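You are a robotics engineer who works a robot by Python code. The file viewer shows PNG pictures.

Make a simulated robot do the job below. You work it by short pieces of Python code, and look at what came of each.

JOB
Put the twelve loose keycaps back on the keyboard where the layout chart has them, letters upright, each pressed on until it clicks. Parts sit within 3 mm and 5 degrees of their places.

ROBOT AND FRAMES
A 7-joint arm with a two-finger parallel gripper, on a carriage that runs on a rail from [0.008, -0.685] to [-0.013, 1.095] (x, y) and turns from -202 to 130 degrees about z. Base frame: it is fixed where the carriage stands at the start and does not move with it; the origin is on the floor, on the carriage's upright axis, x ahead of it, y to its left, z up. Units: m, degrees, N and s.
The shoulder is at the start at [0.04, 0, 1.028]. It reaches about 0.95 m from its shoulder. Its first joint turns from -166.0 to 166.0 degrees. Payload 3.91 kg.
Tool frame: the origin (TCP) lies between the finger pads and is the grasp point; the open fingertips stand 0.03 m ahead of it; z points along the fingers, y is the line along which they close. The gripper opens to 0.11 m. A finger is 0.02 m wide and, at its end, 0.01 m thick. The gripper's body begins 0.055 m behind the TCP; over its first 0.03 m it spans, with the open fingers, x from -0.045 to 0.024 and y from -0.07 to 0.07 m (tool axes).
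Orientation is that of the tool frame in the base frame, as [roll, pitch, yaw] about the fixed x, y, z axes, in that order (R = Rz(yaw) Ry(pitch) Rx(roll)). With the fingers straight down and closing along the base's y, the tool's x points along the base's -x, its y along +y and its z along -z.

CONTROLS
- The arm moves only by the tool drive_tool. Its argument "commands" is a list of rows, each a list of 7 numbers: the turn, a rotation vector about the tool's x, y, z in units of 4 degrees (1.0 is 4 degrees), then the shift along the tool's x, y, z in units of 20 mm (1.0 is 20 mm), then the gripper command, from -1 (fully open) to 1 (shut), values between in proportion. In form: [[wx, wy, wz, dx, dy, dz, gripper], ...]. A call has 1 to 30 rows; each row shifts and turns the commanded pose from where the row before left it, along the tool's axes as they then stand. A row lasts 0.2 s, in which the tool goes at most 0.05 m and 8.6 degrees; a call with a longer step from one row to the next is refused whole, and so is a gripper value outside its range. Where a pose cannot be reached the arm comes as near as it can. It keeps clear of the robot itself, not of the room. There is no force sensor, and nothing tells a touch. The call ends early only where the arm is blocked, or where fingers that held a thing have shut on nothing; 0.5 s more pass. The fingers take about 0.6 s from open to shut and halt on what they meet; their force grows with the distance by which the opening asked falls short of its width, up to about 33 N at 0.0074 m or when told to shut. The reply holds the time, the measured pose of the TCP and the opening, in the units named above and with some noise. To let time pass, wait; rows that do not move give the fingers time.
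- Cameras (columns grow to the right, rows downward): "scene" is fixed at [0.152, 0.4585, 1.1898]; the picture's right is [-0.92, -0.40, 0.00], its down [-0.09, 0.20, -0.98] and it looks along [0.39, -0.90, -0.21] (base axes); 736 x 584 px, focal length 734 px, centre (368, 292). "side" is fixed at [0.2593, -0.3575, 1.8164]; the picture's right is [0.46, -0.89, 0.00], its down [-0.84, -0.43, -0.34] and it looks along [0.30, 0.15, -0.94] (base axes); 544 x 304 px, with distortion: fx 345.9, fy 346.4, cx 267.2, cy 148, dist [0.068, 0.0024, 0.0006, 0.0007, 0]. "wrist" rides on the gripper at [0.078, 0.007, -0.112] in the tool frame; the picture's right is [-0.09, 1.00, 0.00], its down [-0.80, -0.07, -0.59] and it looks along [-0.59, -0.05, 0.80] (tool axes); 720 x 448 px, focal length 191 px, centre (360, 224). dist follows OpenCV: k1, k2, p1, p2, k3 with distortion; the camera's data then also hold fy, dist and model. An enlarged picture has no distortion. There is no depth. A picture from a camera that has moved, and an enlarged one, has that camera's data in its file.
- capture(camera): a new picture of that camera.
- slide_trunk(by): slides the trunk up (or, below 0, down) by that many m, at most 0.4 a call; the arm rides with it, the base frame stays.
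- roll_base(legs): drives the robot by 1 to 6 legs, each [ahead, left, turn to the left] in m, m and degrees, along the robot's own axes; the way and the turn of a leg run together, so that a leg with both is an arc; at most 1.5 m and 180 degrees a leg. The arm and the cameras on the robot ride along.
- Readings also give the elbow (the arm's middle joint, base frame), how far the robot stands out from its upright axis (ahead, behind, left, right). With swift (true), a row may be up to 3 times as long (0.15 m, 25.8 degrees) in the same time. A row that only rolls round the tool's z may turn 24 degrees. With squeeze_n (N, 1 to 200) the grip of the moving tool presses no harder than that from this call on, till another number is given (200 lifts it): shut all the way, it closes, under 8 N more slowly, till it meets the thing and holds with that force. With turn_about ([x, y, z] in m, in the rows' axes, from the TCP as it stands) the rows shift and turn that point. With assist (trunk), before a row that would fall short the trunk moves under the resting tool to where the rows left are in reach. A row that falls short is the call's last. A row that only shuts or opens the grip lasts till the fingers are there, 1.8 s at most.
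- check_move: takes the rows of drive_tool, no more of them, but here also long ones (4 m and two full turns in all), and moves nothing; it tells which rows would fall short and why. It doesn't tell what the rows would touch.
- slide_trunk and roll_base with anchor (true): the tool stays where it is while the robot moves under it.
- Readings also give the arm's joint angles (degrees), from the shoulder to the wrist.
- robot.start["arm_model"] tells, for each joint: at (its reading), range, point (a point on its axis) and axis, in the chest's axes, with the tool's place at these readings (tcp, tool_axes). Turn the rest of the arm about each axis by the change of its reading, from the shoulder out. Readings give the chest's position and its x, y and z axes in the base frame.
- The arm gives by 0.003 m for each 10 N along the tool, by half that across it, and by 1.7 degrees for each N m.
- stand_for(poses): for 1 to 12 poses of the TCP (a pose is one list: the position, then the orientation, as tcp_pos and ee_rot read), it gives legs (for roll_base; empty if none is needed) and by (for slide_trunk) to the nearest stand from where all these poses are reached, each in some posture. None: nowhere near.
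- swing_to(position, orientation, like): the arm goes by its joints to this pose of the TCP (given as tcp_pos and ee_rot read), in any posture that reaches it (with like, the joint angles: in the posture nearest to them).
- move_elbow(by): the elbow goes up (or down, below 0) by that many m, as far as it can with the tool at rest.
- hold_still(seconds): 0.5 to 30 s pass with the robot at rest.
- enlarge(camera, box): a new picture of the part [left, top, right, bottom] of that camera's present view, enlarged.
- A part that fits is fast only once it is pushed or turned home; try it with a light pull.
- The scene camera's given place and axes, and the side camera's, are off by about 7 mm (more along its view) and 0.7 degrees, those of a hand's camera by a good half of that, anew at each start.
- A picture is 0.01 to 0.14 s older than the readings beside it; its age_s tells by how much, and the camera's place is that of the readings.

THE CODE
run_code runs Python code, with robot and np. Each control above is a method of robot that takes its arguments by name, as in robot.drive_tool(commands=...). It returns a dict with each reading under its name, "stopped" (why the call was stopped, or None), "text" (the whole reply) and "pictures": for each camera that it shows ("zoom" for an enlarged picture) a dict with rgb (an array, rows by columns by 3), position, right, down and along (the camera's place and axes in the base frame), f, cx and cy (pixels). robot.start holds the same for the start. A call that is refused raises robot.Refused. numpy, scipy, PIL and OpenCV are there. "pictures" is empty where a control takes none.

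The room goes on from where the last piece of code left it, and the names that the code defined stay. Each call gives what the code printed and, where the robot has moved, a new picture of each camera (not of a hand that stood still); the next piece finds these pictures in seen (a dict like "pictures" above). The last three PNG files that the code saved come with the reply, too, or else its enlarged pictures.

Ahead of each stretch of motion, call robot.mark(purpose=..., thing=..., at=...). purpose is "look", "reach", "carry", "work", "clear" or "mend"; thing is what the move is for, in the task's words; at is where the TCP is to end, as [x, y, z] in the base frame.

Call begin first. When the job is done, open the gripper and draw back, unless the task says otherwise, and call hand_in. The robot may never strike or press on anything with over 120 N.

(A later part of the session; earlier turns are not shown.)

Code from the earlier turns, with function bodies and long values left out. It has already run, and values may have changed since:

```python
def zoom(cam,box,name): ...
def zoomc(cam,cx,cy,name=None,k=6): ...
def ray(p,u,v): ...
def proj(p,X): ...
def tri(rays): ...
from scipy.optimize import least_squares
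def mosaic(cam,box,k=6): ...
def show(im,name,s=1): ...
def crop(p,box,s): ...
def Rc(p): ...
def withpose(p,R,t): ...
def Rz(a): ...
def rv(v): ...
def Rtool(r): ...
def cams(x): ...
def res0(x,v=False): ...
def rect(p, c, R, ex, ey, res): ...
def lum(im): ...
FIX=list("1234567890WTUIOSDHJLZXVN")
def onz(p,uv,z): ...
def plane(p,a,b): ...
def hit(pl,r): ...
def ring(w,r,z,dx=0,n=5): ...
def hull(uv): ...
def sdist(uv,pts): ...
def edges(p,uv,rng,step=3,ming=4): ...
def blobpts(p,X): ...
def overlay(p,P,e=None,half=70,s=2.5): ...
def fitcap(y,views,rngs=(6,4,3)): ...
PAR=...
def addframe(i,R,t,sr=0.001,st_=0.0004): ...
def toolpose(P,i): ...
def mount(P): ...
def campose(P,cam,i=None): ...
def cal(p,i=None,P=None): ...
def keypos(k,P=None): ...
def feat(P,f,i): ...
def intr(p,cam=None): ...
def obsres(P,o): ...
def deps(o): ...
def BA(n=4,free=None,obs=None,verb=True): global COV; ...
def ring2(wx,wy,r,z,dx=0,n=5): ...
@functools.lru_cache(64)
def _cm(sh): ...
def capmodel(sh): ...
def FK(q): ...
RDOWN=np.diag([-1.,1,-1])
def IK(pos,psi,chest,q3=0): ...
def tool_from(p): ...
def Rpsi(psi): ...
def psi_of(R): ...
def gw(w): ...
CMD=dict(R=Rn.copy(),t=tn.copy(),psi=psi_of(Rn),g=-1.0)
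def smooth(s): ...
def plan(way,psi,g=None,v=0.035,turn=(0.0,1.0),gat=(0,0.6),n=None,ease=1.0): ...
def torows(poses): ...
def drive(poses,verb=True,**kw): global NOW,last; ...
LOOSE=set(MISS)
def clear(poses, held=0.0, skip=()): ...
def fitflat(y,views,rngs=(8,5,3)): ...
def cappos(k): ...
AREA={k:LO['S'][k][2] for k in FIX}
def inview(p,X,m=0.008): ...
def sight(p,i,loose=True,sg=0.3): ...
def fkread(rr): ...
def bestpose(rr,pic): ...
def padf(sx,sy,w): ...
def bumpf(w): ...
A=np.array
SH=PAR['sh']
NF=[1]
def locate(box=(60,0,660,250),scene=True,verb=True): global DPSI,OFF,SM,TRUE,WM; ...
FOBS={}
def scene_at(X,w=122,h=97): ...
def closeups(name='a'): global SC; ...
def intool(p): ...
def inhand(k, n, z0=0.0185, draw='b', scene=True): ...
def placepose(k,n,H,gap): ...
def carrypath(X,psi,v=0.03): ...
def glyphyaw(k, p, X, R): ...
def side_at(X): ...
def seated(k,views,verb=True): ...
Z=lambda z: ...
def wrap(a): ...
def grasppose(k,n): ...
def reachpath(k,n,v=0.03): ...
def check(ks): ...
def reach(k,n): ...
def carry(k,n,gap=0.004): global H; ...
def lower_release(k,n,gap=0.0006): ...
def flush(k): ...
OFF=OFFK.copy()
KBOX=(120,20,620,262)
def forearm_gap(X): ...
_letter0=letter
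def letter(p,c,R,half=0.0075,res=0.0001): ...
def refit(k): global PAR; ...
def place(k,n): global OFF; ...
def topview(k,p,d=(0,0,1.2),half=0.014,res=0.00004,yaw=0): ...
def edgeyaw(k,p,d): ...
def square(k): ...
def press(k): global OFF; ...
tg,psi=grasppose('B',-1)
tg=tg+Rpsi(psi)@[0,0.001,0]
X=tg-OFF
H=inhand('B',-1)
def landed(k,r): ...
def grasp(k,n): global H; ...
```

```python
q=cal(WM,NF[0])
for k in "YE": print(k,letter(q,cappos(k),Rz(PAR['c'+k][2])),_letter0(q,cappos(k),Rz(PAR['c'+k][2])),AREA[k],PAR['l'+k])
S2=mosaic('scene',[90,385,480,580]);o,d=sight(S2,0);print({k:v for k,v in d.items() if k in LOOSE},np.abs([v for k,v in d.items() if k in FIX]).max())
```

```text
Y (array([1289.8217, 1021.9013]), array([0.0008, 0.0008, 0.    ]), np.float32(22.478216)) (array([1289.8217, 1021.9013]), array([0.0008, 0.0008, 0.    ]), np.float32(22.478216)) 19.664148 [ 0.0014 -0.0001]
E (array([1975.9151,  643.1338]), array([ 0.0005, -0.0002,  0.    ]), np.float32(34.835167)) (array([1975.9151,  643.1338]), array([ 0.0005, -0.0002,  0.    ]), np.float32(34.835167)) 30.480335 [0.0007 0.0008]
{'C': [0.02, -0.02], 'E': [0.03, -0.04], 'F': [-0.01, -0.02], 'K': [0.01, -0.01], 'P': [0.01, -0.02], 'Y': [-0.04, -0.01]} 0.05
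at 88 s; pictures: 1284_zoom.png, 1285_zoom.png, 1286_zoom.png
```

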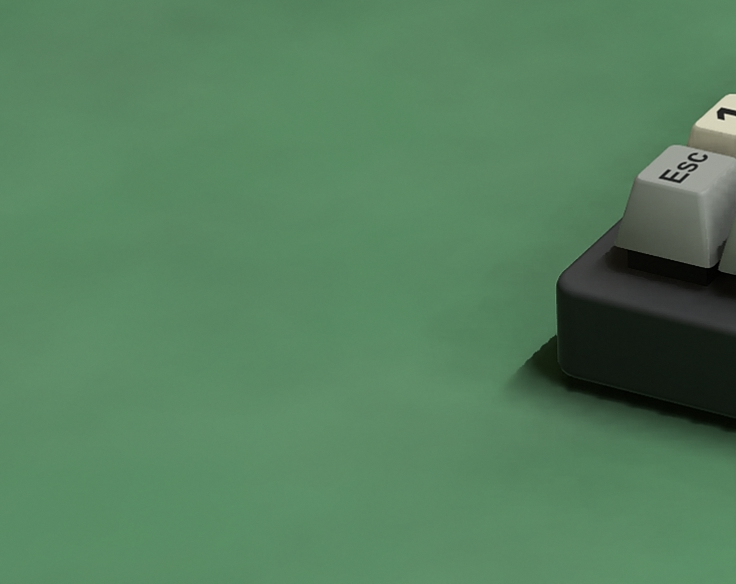

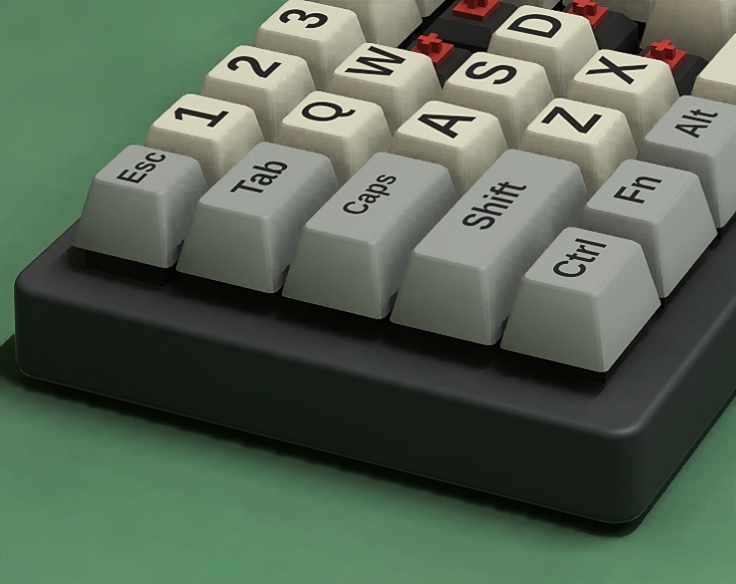

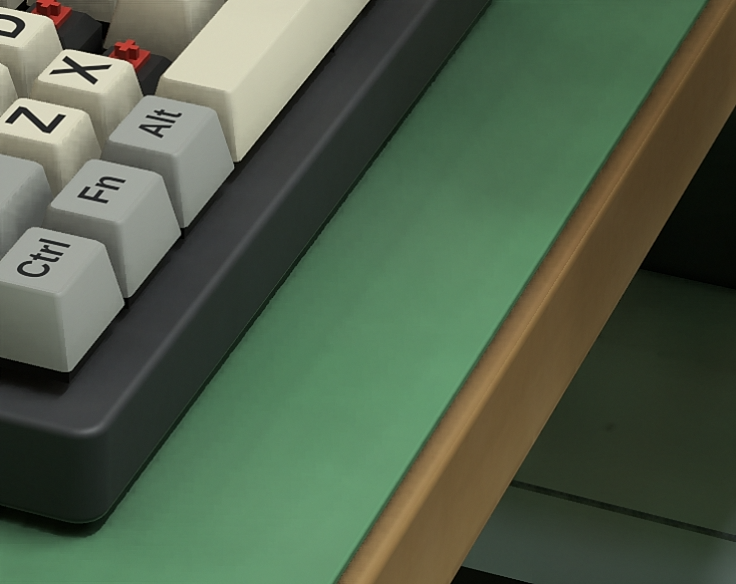

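```python
def sight(p,i,loose=True,sg=0.3):
    q=cal(p,i);out=[];dev={}
    for k in FIX+(sorted(LOOSE) if loose else []):
        fx=k in FIX
        X,R=(keypos(k),Rz(PAR['kb'][3])) if fx else (cappos(k),Rz(PAR['c'+k][2]))
        if not inview(q,X):continue
        o=letter(q,X,R)
        if o and 0.88<o[2]/AREA[k]<1.22:
            t='L' if fx else 'l';out.append((intr(p),i,(t,k),o[0],sg));dev[k]=(R[:2,:2]@(o[1][:2]-PAR[t+k])*1000).round(2).tolist()
    return out,dev
locate();H=inhand('R',1)
landed('R',place('R',1))
```

```text
frame 48 n 2 bad {} sd [0.04 0.03 0.09] true-cmd [0.78 2.5  1.57] dpsi 0.19 tilt [-0.23  0.11] true-read [ 0.02 -0.19 -0.76  0.97 -0.01 -0.12]
R in hand: rot [-10.6   2.   -0.9] bottom centre [ 0.63  0.12 29.18] lowest below tips 1.1 inl 60 113 48
rows 30 gaps [12.3  3.   5.4]
t 93.9 cmd [ 0.4692 -0.2025  0.867 ] 90.41 | pic-cmd mm [ 0.91  0.46 -1.6 ] deg [ 0.02 -0.22  0.33] | read-cmd [-0.3 -0.5  0.6] w 0.0171 q [70.6, 27.8, 90.6, 102.0, -28.2, 79.5, -65.1] chest z 0.7679
frame 49 n 13 bad {} sd [0.03 0.02 0.04] true-cmd [ 0.42  0.78 -0.  ] dpsi 0.36 tilt [0.25 0.06] true-read [ 0.67 -0.55  0.45 -0.1   0.85  0.29]
err [ 0.02 -0.42  0.1 ]
R in hand: rot [-13.2   2.   -0. ] bottom centre [ 0.82  0.27 29.65] lowest below tips 2.0 inl 74 122 56
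t 94.7 cmd [ 0.4693 -0.2019  0.8635] 90.24 | pic-cmd mm [ 0.19  1.11 -1.38] deg [ 0.1  -0.35  0.47] | read-cmd [0.3 0.9 0.3] w 0.0171 q [70.5, 27.8, 90.4, 102.5, -28.3, 78.9, -64.8] chest z 0.7679
frame 50 n 13 bad {} sd [0.03 0.02 0.04] true-cmd [ 0.2   1.2  -0.44] dpsi 0.44 tilt [0.36 0.12] true-read [ 0.47 -0.11 -0.57 -0.28  0.37 -0.14]
err [-0.22  0.42 -0.43]
t 95.2 cmd [ 0.4693 -0.2019  0.8635] 90.24 | pic-cmd mm [ 0.26  1.05 -1.36] deg [ 0.12 -0.32  0.45] | read-cmd [0.3 0.8 0.3] w 0.0213 q [70.5, 27.8, 90.4, 102.5, -28.3, 78.9, -64.8] chest z 0.7679
frame 51 n 12 bad {} sd [0.03 0.02 0.04] true-cmd [ 0.22  1.12 -0.42] dpsi 0.43 tilt [0.34 0.15] true-read [ 0.51 -0.26 -0.45 -0.27  0.35 -0.12]
R off seat mm [ 0.2  -0.33  1.2 ]  ['wrist', 'scene'] miss 0.01 yaw [-0.9, -0.8] fit [0.08, 0.09]
landed [ 0.2  -0.33  1.2 ] edge yaw -0.8
at 95 s; pictures: scene, wrist, side, a.png, b.png
```

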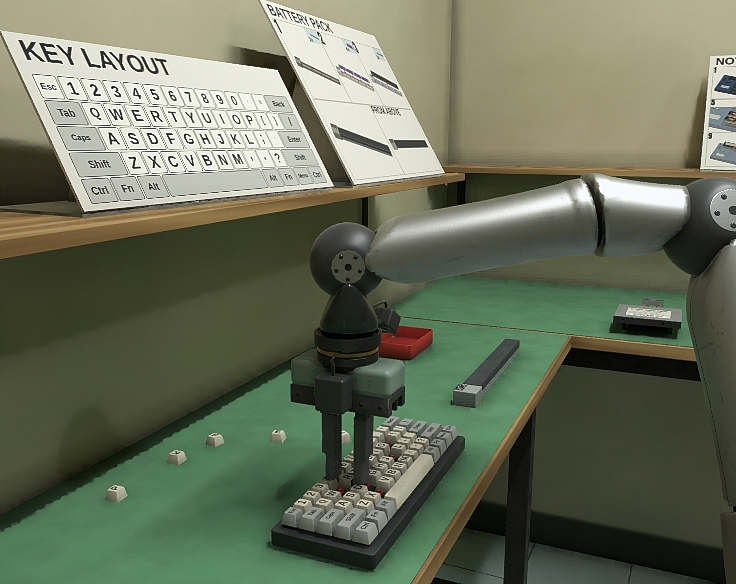

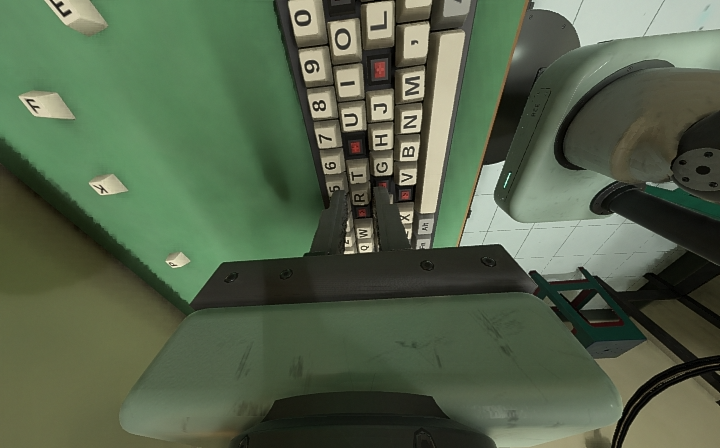

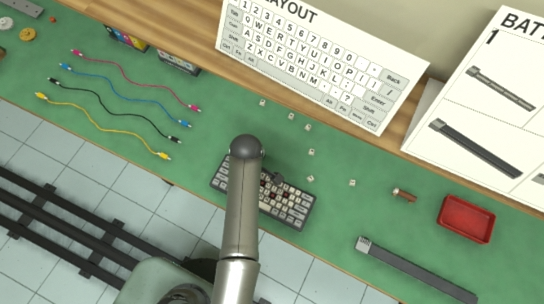

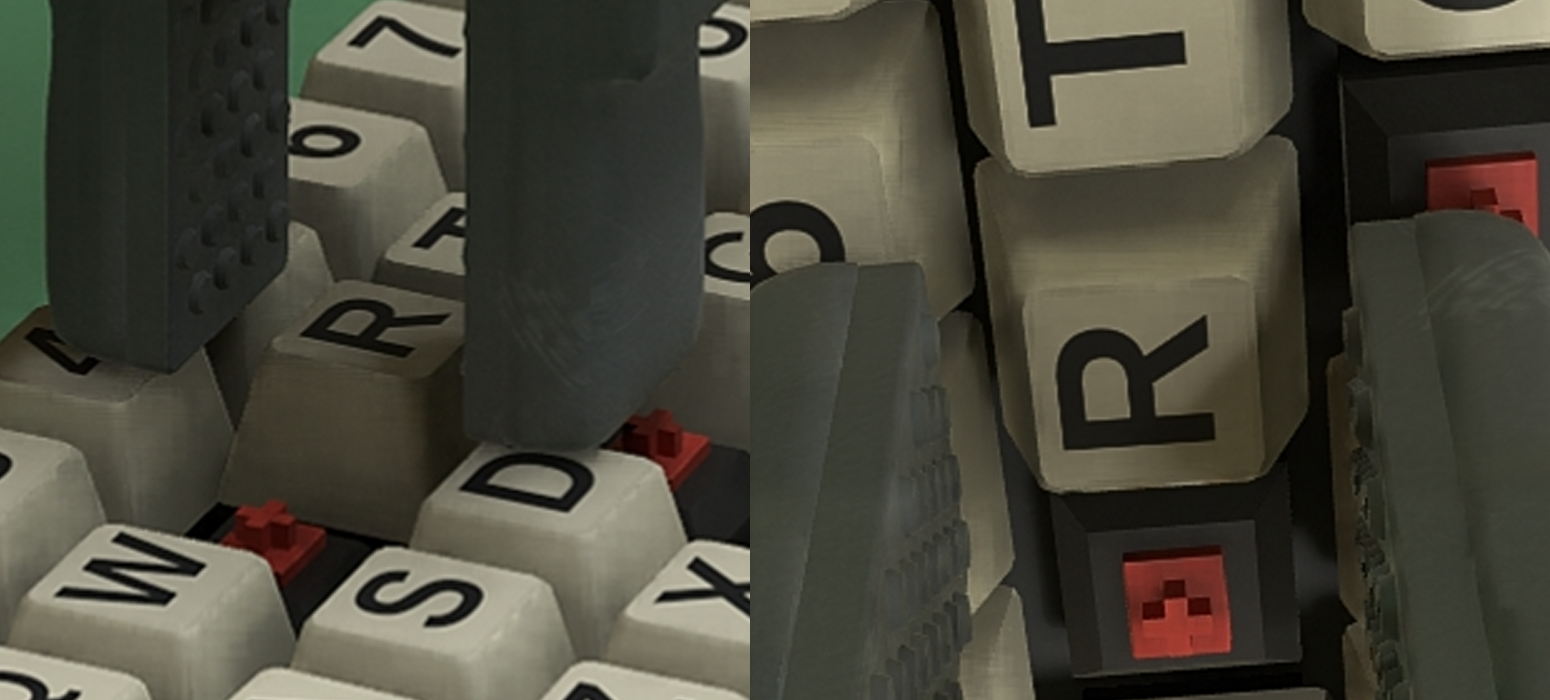

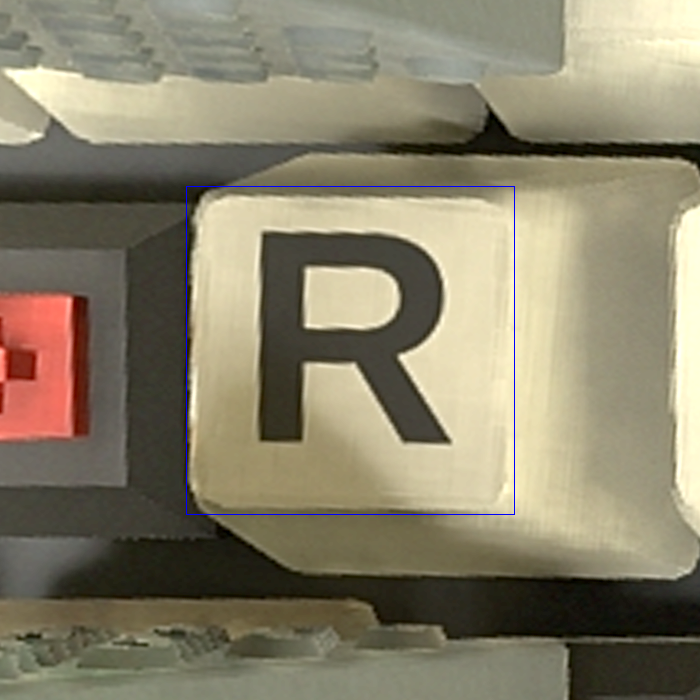

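```python
press('R');reach('Y',0);flush('R');print(last['elbow']);grasp('Y',0)
```

```text
t 97.2 cmd [ 0.4695 -0.2031  0.8588] 90.24 | pic-cmd mm [0.7  0.98 4.07] deg [-0.06 -0.24  0.57] | read-cmd [0.6 0.5 4. ] w 0.0 q [70.3, 27.9, 90.1, 102.4, -28.5, 78.9, -64.9] chest z 0.7682
frame 52 n 14 bad {} sd [0.03 0.02 0.04] true-cmd [0.73 0.46 4.08] dpsi 0.47 tilt [ 0.26 -0.01] true-read [ 0.81 -0.34 -1.89 -0.15 -0.03 -0.18]
pressed: tips vs key tops [ 0.51 -0.66  0.  ]
rows 12 gaps [  24.2    3.6 1000. ] slide before lift-off [ 0. -0.] 0.0
t 100.1 cmd [ 0.553  -0.3604  0.8438] 57.43 | pic-cmd mm [ 0.73  1.   -2.  ] deg [-0.08  0.05  0.37] | read-cmd [-0.4  0.1  0.9] w 0.0271 q [60.8, 38.1, 68.7, 82.0, -35.4, 83.7, -50.2] chest z 0.7674
frame 53 n 9 bad {} sd [0.02 0.03 0.03] true-cmd [ 0.77  0.74 -1.05] dpsi 0.33 tilt [ 0.   -0.16] true-read [-1.35 -0.92 -0.65  0.51  0.49 -0.46]
hover err [ 0.55 -0.38 13.28] seen ['9', '0', 'I', 'O', 'J', 'L', 'N', 'C', 'Y']
R scene offset at key-top level [0.07 0.04] yaw -0.8
[0.1943, -0.3842, 1.0601]
Y outline vs expected [-0.08 -0.01] 0.4 inl 138
t 101.0 cmd [ 0.5519 -0.3596  0.8294] 57.55 | pic-cmd mm [ 1.74  0.84 -1.65] deg [-0.2   0.06  0.27] | read-cmd [0.4 1.8 1.7] w 0.024 q [60.9, 38.4, 68.2, 83.8, -35.7, 81.8, -49.7] chest z 0.7675
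frame 54 n 8 bad {} sd [0.02 0.03 0.03] true-cmd [1.04 1.03 0.1 ] dpsi 0.27 tilt [-0.01 -0.24] true-read [-0.72 -0.75 -0.   -0.09  0.02 -0.03]
err (tool x, y, up) [-0.39 -0.07  0.05]
t 101.8 cmd [ 0.5519 -0.3596  0.8294] 57.55 | pic-cmd mm [ 1.59  1.   -1.64] deg [-0.12  0.02  0.28] | read-cmd [0.2 1.9 1.7] w 0.0176 q [61.0, 38.3, 68.3, 83.9, -35.6, 81.7, -49.8] chest z 0.7675
frame 55 n 7 bad {} sd [0.02 0.03 0.03] true-cmd [0.93 1.15 0.08] dpsi 0.28 tilt [ 0.03 -0.17] true-read [-0.94 -0.83 -0.02 -0.06 -0.12 -0.15]
err [-0.43  0.08  0.03]
Y in hand: rot [ 8.8  0.6 -5.1] bottom centre [ 1.16  1.38 26.28] lowest below tips -2.2 inl 66 85 6
at 102 s; pictures: scene, wrist, side, a.png, b.png
```

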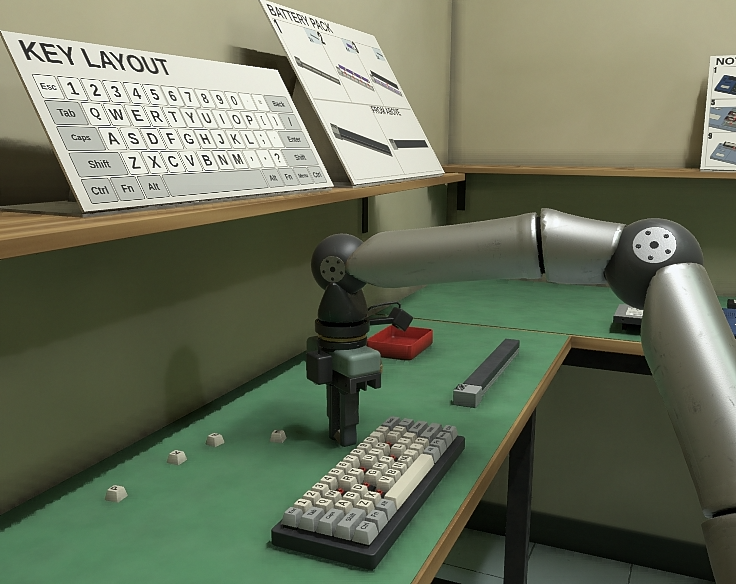

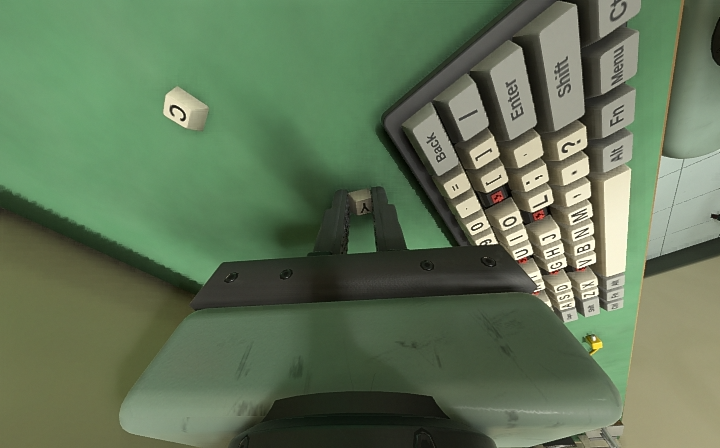

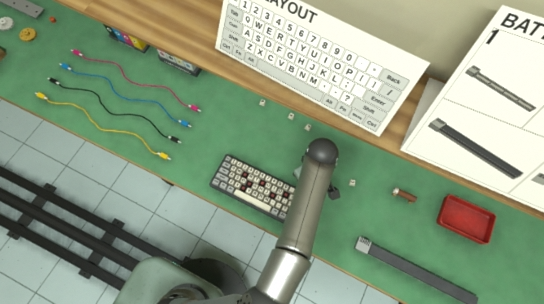

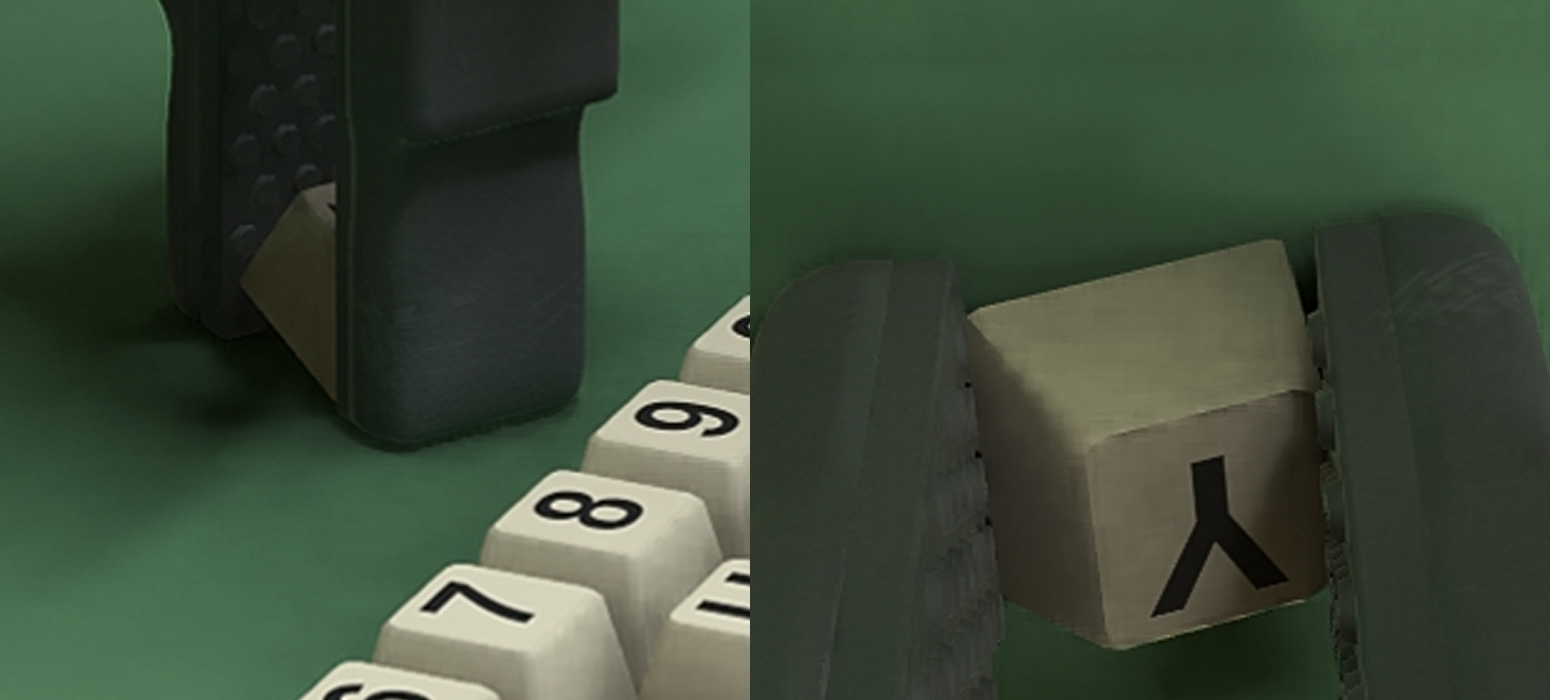

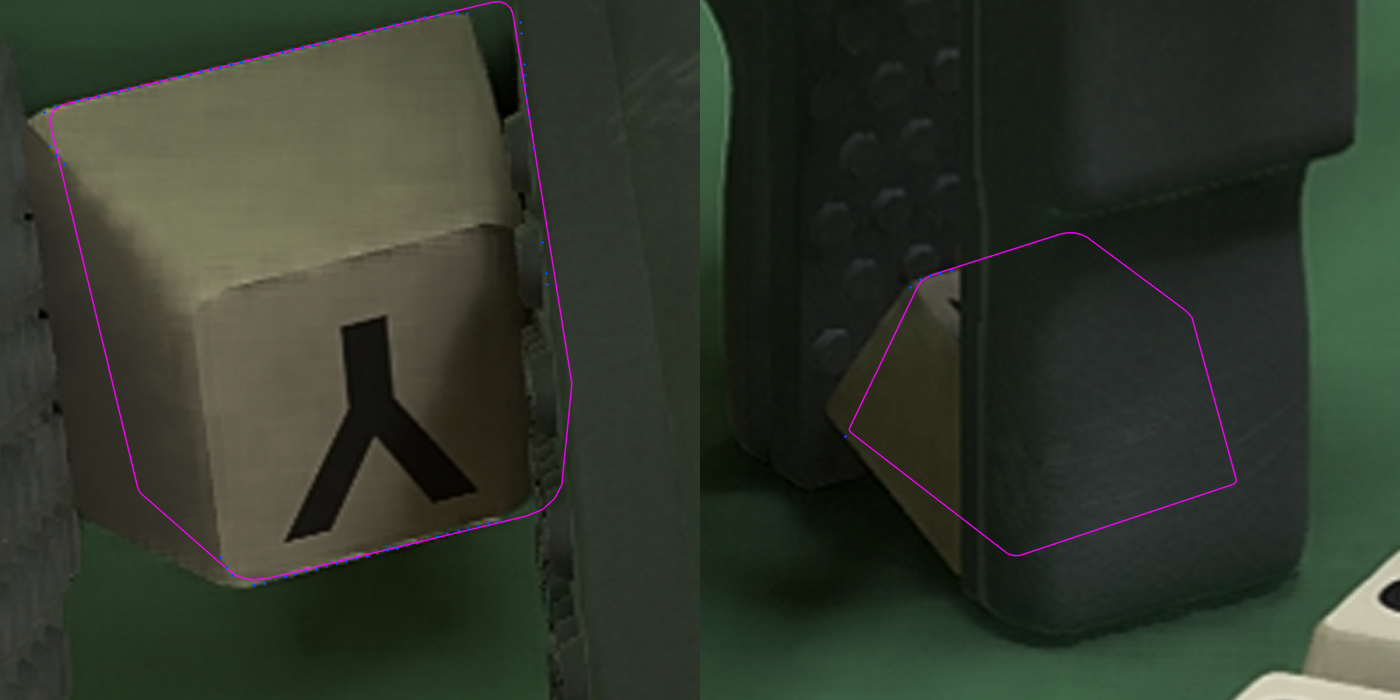

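```python
def inhand(k,n,draw='b'):
    B=RDOWN.T@Rz(-n*np.pi/2);M=capmodel(SH);qw=intool(WM)
    Rt,tt=TRUE;qs=withpose(SC,Rt.T@Rc(SC),Rt.T@(SC['position']-tt))
    pose=lambda y:(rv(y[:3])@B,y[3:])
    pts=lambda y:M@pose(y)[0].T+y[3:]
    botc=lambda y:y[3:]-pose(y)[0][:,2]*SH[2]
    best=None
    for deg in (11.5,17,-11.5,-17,0,6,-6,22,-22):
        a=np.radians(deg);y0=np.r_[a,0,0,0,np.sin(a)*SH[2]-0.0014*a,0.0305-SH[2]*np.cos(a)-SH[0]*abs(np.sin(a))];y=y0.copy();lt=None
        for dx in (0,0.001,-0.001,0.002,-0.002):
            lt=letter(qw,y[3:]+[dx,0,0],pose(y)[0])
            if lt:break
        if lt is None or abs(lt[2]/AREA[k]-1)>0.4: continue
        X=hit((pose(y)[0][:,2],y[3:]),ray(qw,*lt[0]));y[3:]=X-pose(y)[0]@np.r_[PAR['l'+k],0]
        if abs(y[4]-y0[4])>0.0007: continue
        for r in (5,3.5,2.5):
            ew=edges(qw,proj(qw,pts(y)),r,ming=5);es=edges(qs,proj(qs,pts(y)),r,ming=5)
            def f(y):
                pri=np.r_[y[1]/0.06,y[2]/0.015,(botc(y)[1]+0.0014*y[0])/0.0005,(pts(y)[:,2].max()-0.0307)/0.003]
                return np.r_[sdist(proj(qw,pts(y)),ew),sdist(proj(qs,pts(y)),es) if len(es) else [],np.tile(proj(qw,y[3:]+pose(y)[0]@np.r_[PAR['l'+k],0])-lt[0],15),np.tile(pri,25)]
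            s=least_squares(f,y,x_scale=[.1]*3+[.001]*3,loss='cauchy',f_scale=r/4);y=s.x
        sc_=(abs(s.fun[:len(ew)+len(es)])<0.7).sum()
        if best is None or sc_>best[0]: best=(sc_,y,ew,es)
    if best is None: print('no fit');return None
    sc_,y,ew,es=best;R,t=pose(y);bot=botc(y);low=pts(y)[:,2].max()-0.03
    print(k,'in hand: rot',np.degrees(y[:3]).round(1),'bottom centre',(bot*1000).round(2),'lowest below tips %.1f'%(low*1000),'inl',sc_,len(ew),len(es))
    if draw: show(np.hstack([overlay(qw,pts(y),ew,half=100,s=3.5),overlay(qs,pts(y),es,half=100,s=3.5)]),draw)
    return dict(R=R,t=t,bot=bot,low=low,rot=np.degrees(y[:3]))
H=inhand('Y',0)
```

```text
Y in hand: rot [19.3  0.9  0.1] bottom centre [ 0.38 -0.53 27.32] lowest below tips 0.4 inl 79 106 40
at 102 s; pictures: b.png
```

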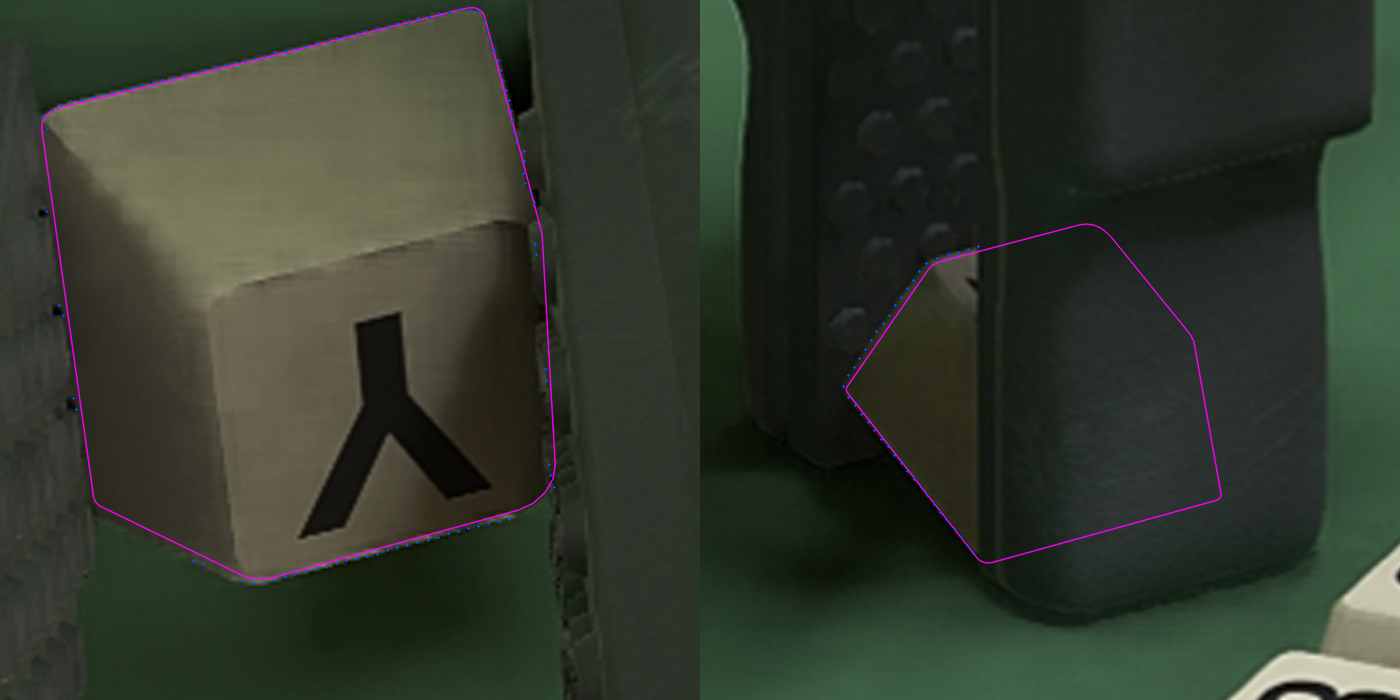

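```python
def placepose(k,n,H,gap):
    psi=np.degrees(PAR['kb'][3])+90*n;a=H['rot'][0]
    o=Rpsi(psi)@np.r_[H['bot'][0],H['bot'][1]+np.sign(a)*np.interp(abs(a),[0,12,18],[0,0.0002,0.0005]),0]
    return keypos(k)+[0,0,0.03+gap]-o,psi
def place(k,n):
    global OFF
    assert H is not None and 8<abs(H['rot'][0])<22,'grip'
    OFF=A([0.0003,0.0011,-0.0001]);carry(k,n)
    assert H is not None and abs(H['rot'][0])<22 and abs(H['rot'][1])<4 and len(FOBS[NF[0]])>=5
    return lower_release(k,n)
landed('Y',place('Y',0))
```

```text
rows 10 gaps [  24.7    3.6 1000. ]
t 104.3 cmd [ 0.4702 -0.2411  0.867 ] 0.31 | pic-cmd mm [ 0.46 -0.44 -0.93] deg [ 0.36 -0.12  0.59] | read-cmd [ 2.3 -0.3  0.9] w 0.0176 q [65.0, 12.8, 66.7, 101.0, -11.7, 74.0, 3.7] chest z 0.7679
frame 56 n 18 bad {} sd [0.03 0.02 0.03] true-cmd [1.81 0.56 0.23] dpsi 0.50 tilt [0.06 0.4 ] true-read [ 0.68  1.01 -1.63  0.21  0.71  0.07]
err [ 1.51 -0.54  0.33]
Y in hand: rot [19.   0.6  0. ] bottom centre [ 0.51 -0.51 27.06] lowest below tips 0.0 inl 118 112 45
t 105.0 cmd [ 0.4688 -0.2406  0.8632] 0.1 | pic-cmd mm [ 0.79  0.69 -2.1 ] deg [ 0.27 -0.12  0.3 ] | read-cmd [0.  1.4 0.8] w 0.0176 q [65.3, 12.2, 66.7, 101.9, -11.3, 73.3, 3.9] chest z 0.768
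frame 57 n 19 bad {'7': [-0.15, 0.2]} sd [0.02 0.02 0.03] true-cmd [0.81 0.92 0.91] dpsi 0.23 tilt [0.11 0.25] true-read [-0.46  0.16 -1.27  0.22 -0.13  1.14]
err [-1.    0.36  0.68]
t 105.6 cmd [ 0.4698 -0.241   0.8625] 0.1 | pic-cmd mm [1.65 0.83 1.05] deg [ 0.29 -0.1   0.26] | read-cmd [1.9 1.  0.8] w 0.0176 q [64.8, 12.7, 66.5, 101.6, -11.8, 73.4, 4.3] chest z 0.7679
frame 58 n 19 bad {'7': [-0.28, 0.32]} sd [0.02 0.02 0.03] true-cmd [1.85 1.02 0.94] dpsi 0.25 tilt [0.09 0.28] true-read [-0.12  0.06 -0.24 -0.05  0.13 -0.09]
err [1.03 0.09 0.04]
landed [0.  0.  1.2] edge yaw 9.0
at 106 s; pictures: scene, wrist, side, a.png, b.png
```

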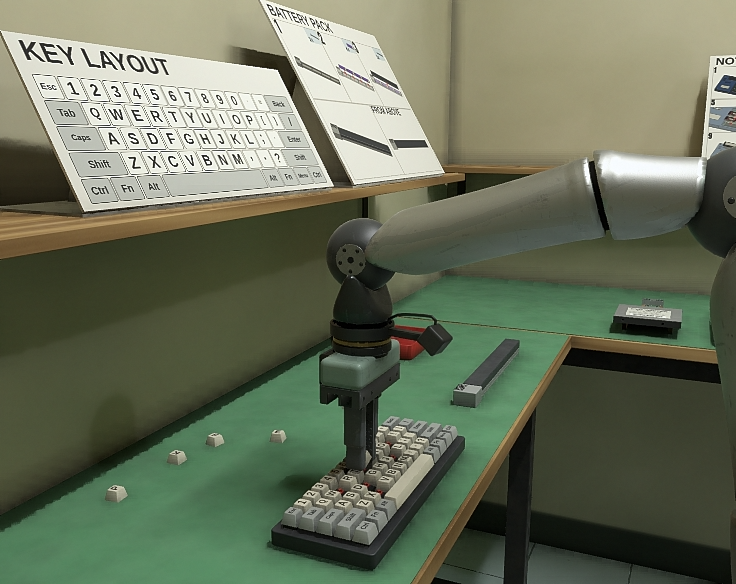

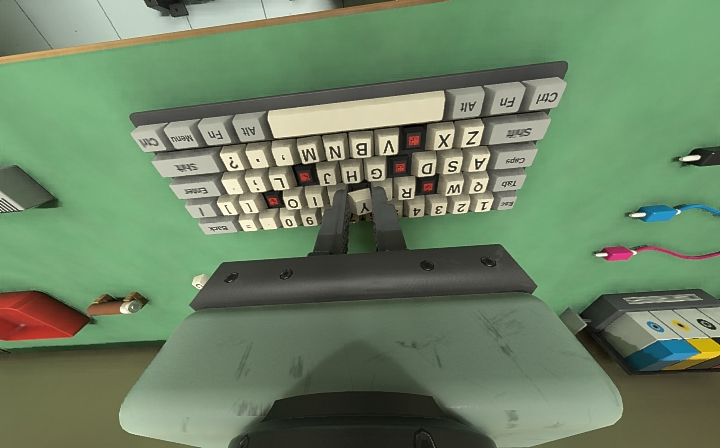

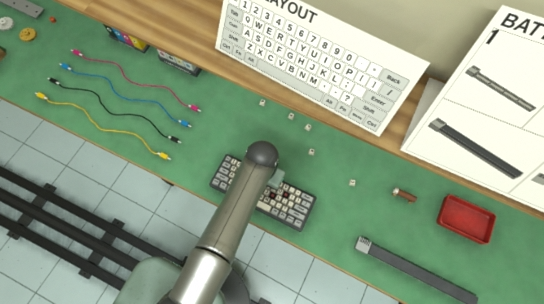

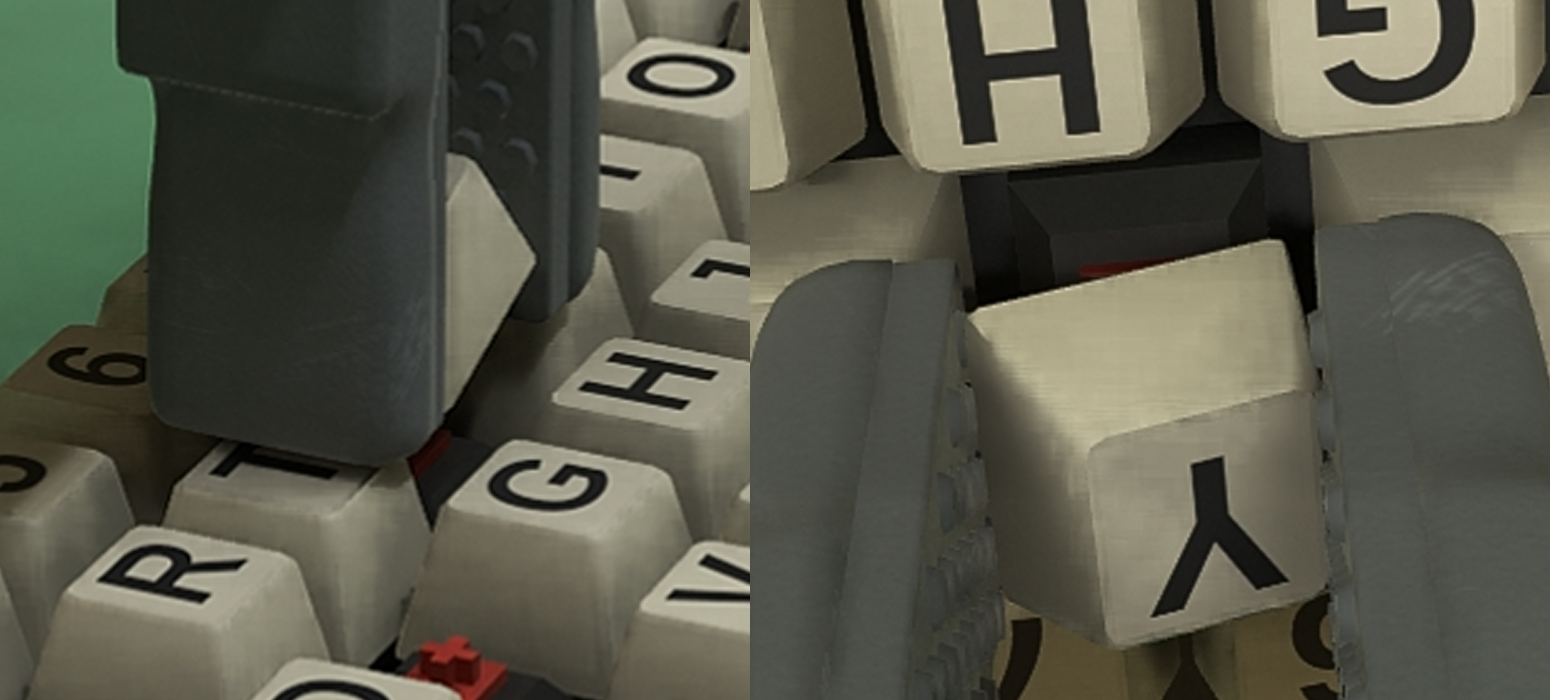

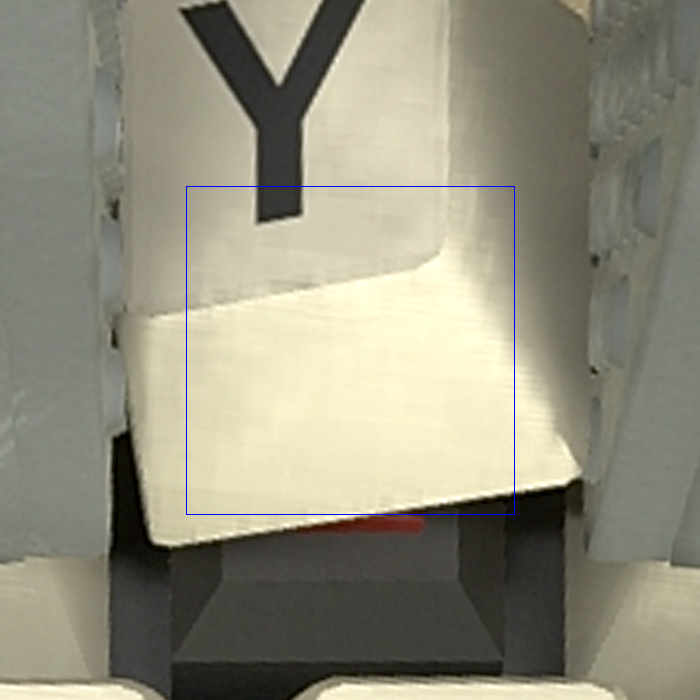

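```python
def release(k):
    drive([(CMD['t'].copy(),CMD['psi'],gw(0.0215))]);locate(KBOX);closeups()
    return seated(k,[cal(WM,NF[0]),SC])
def lower_release(k,n,gap=0.0006):
    tg,psi=placepose(k,n,H,gap);d=tg-OFF-CMD['t']
    drive(plan([CMD['t']+d*[0.75,0.75,1]],psi-0.35,n=2));locate(KBOX);e=(CMD['t']+OFF-tg)*1000;print('err',e.round(2))
    if abs(e[:2]).max()>0.75:
        drive([(CMD['t']-e/1000*0.5,CMD['psi'],1.0)]);locate(KBOX);e=(CMD['t']+OFF-tg)*1000;print('err',e.round(2))
        if abs(e[:2]).max()>0.8: closeups();raise RuntimeError('not centred; still held')
    return release(k)
tg,psi=placepose('Y',0,H,0.0006)
drive([(CMD['t']-[0.0005,0,0],CMD['psi'],1.0)]);locate(KBOX);e=(CMD['t']+OFF-tg)*1000;print('err',e.round(2))
assert abs(e[:2]).max()<0.8
landed('Y',release('Y'))
```

```text
t 106.1 cmd [ 0.4693 -0.241   0.8625] 0.1 | pic-cmd mm [0.14 1.15 0.5 ] deg [ 0.19 -0.05  0.13] | read-cmd [1.1 0.6 1.4] w 0.0176 q [65.1, 12.5, 66.5, 101.8, -11.6, 73.3, 4.0] chest z 0.7679
frame 59 n 19 bad {} sd [0.02 0.02 0.03] true-cmd [1.27 0.62 0.96] dpsi 0.21 tilt [0.08 0.24] true-read [ 0.86 -0.64  1.52  0.44 -0.04 -0.03]
err [-0.04 -0.3   0.05]
t 106.9 cmd [ 0.4693 -0.241   0.8625] 0.1 | pic-cmd mm [-0.07  1.67  0.39] deg [ 0.19 -0.04  0.13] | read-cmd [0.9 1.1 1.3] w 0.0218 q [65.1, 12.4, 66.5, 101.8, -11.5, 73.3, 4.1] chest z 0.7679
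frame 60 n 20 bad {'6': [0.07, -0.4]} sd [0.02 0.02 0.03] true-cmd [1.09 1.14 0.86] dpsi 0.22 tilt [0.07 0.24] true-read [ 0.87 -0.42  1.53  0.43 -0.03 -0.12]
Y off seat mm [-0.47  0.57  2.  ] (z assumed) ['wrist'] miss 0.00 yaw [0.2] fit [0.06]
landed [-0.03  0.54  1.2 ] edge yaw 0.4
at 107 s; pictures: scene, wrist, side, a.png, b.png
```

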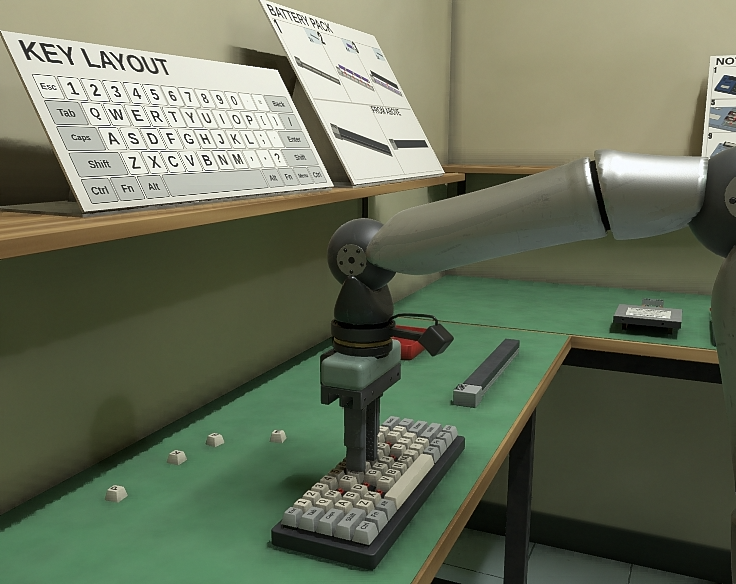

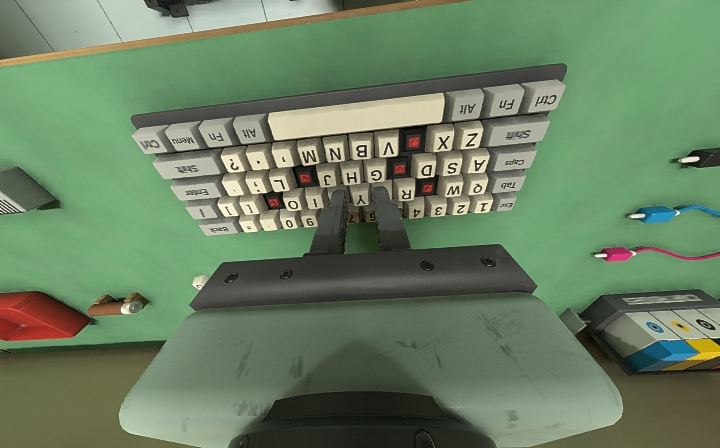

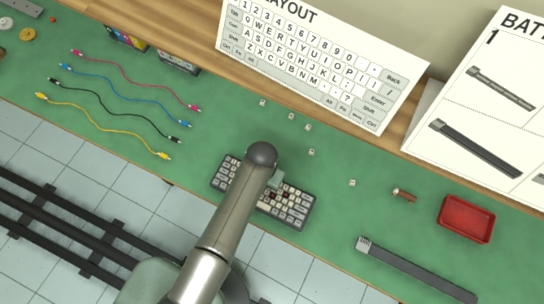

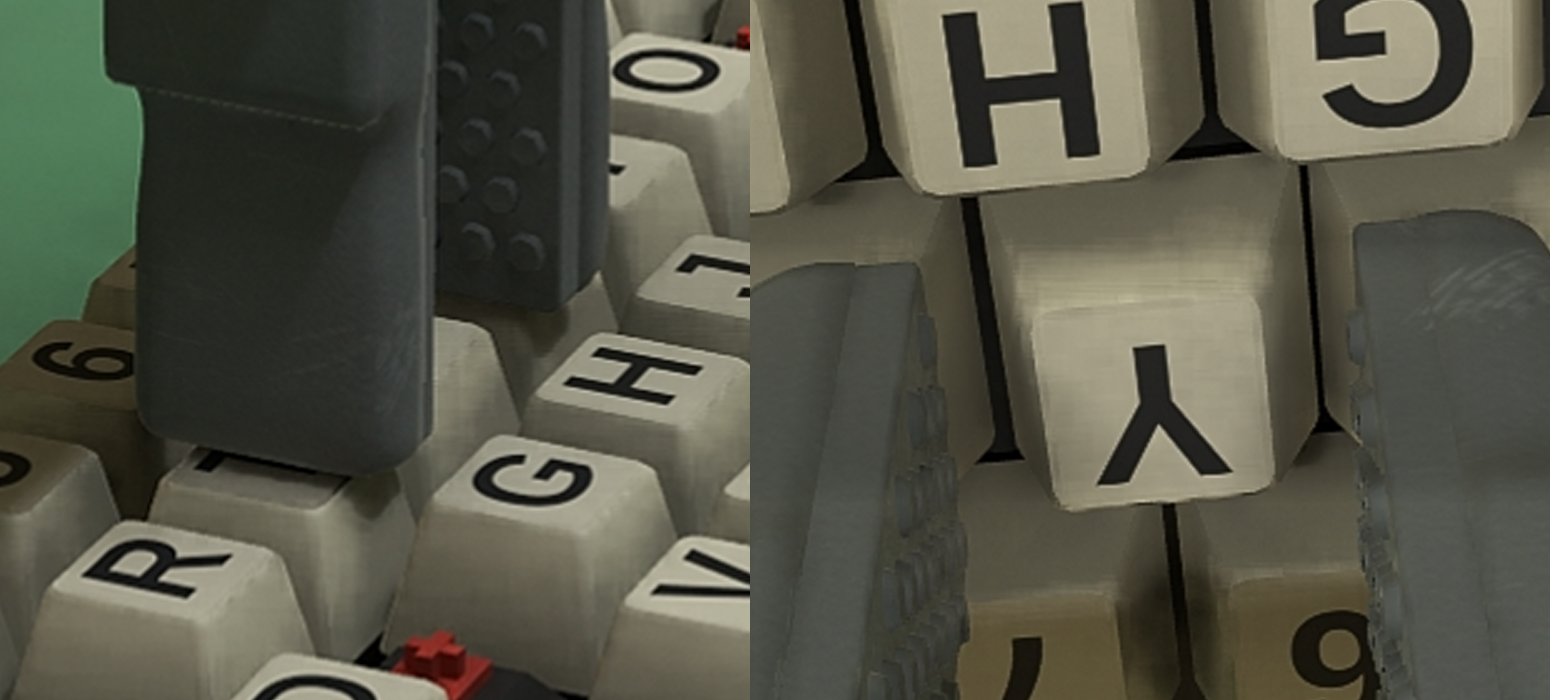

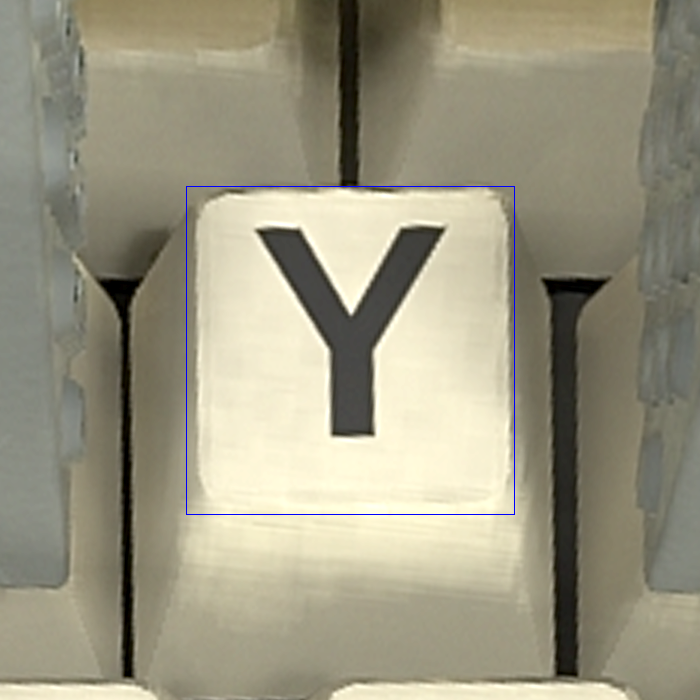

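```python
def reachpath(k,n,v=0.03):
    tg,psi=grasppose(k,n);O=A([0.0003,0.0015,0.0]);X=tg+[0,0,0.0109+0.003]-O
    a=CMD['t'];d=X-a;zc=PAR['kb'][2]+0.03+0.011
    atx=lambda x:(a+d*np.clip((x-a[0])/d[0],0,1))[:2]
    way=[np.r_[a[:2],zc-0.008],np.r_[atx(a[0]+0.012),zc],np.r_[atx(0.52),zc]]
    if X[0]>0.595: way+=[np.r_[atx(0.582),0.849]]
    if X[0]>0.65: way+=[np.r_[atx(0.625),X[2]]]
    way+=[X]
    return plan(way,psi-0.35,gw(0.027),v=v,turn=(0.22,0.97),gat=(0.25,0.6)),tg
def carrypath(X,psi,v=0.03):
    a=CMD['t'];d=X-a;zc=PAR['kb'][2]+0.03+0.011
    atx=lambda x:(a+d*np.clip((x-a[0])/d[0],0,1))[:2]
    if a[0]>0.65: way=[np.r_[atx(a[0]-0.003),0.838],np.r_[atx(0.625),0.841],np.r_[atx(0.582),0.848]]
    elif a[0]>0.59: way=[np.r_[atx(a[0]-0.003),0.840],np.r_[atx(0.580),0.848]]
    else: way=[np.r_[atx(a[0]-0.003),0.847]]
    way+=[np.r_[atx(0.52),zc],np.r_[atx(X[0]+0.012),zc-0.001],X]
    return plan(way,psi,v=v,turn=(0.15 if a[0]>0.65 else 0.12,0.97))
press('Y')
ps,_=reachpath('P',0);print(robot.check_move(commands=torows(ps))['text'],[round(float(forearm_gap(p[0])),0) for p in ps if p[0][0]>0.56])
assert min(forearm_gap(p[0]) for p in ps if p[0][0]>0.56)>7
reach('P',0);flush('Y');print(last['elbow'])
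```

```text
t 108.9 cmd [ 0.469  -0.2412  0.8575] 0.1 | pic-cmd mm [0.68 1.46 5.07] deg [ 0.05 -0.27  0.31] | read-cmd [0.5 1.1 6.2] w 0.0 q [64.9, 12.3, 66.3, 102.0, -11.6, 73.0, 4.1] chest z 0.7682
frame 61 n 22 bad {} sd [0.02 0.02 0.02] true-cmd [1.24 1.47 5.38] dpsi 0.23 tilt [0.25 0.13] true-read [ 1.36  0.35 -1.39  0.35  0.34 -0.36]
pressed: tips vs key tops [0.14 0.32 0.02]
every row is in reach [13.0, 13.0, 12.0, 11.0, 10.0, 11.0, 15.0, 19.0, 19.0, 19.0]
rows 17 gaps [  11.2    1.2 1000. ] slide before lift-off [0. 0.] 0.0
Traceback (most recent call last):
  File "code61", line 22, in <module>
    reach('P',0);flush('Y');print(last['elbow'])
    ~~~~~^^^^^^^
  File "code36", line 22, in reach
    print('rows',len(ps),'gaps',c,'slide before lift-off',((ps[j][0]-CMD['t'])[:2]*1000).round(1),round(ps[j][1]-CMD['psi'],1));assert c[0]>7 and c.min()>1.5
                                                                                                                                       ^^^^^^^^^^^^^^^^^^^^^^
AssertionError
at 109 s; pictures: scene, wrist, side, 1618_zoom.png, 1619_zoom.png, 1620_zoom.png
```

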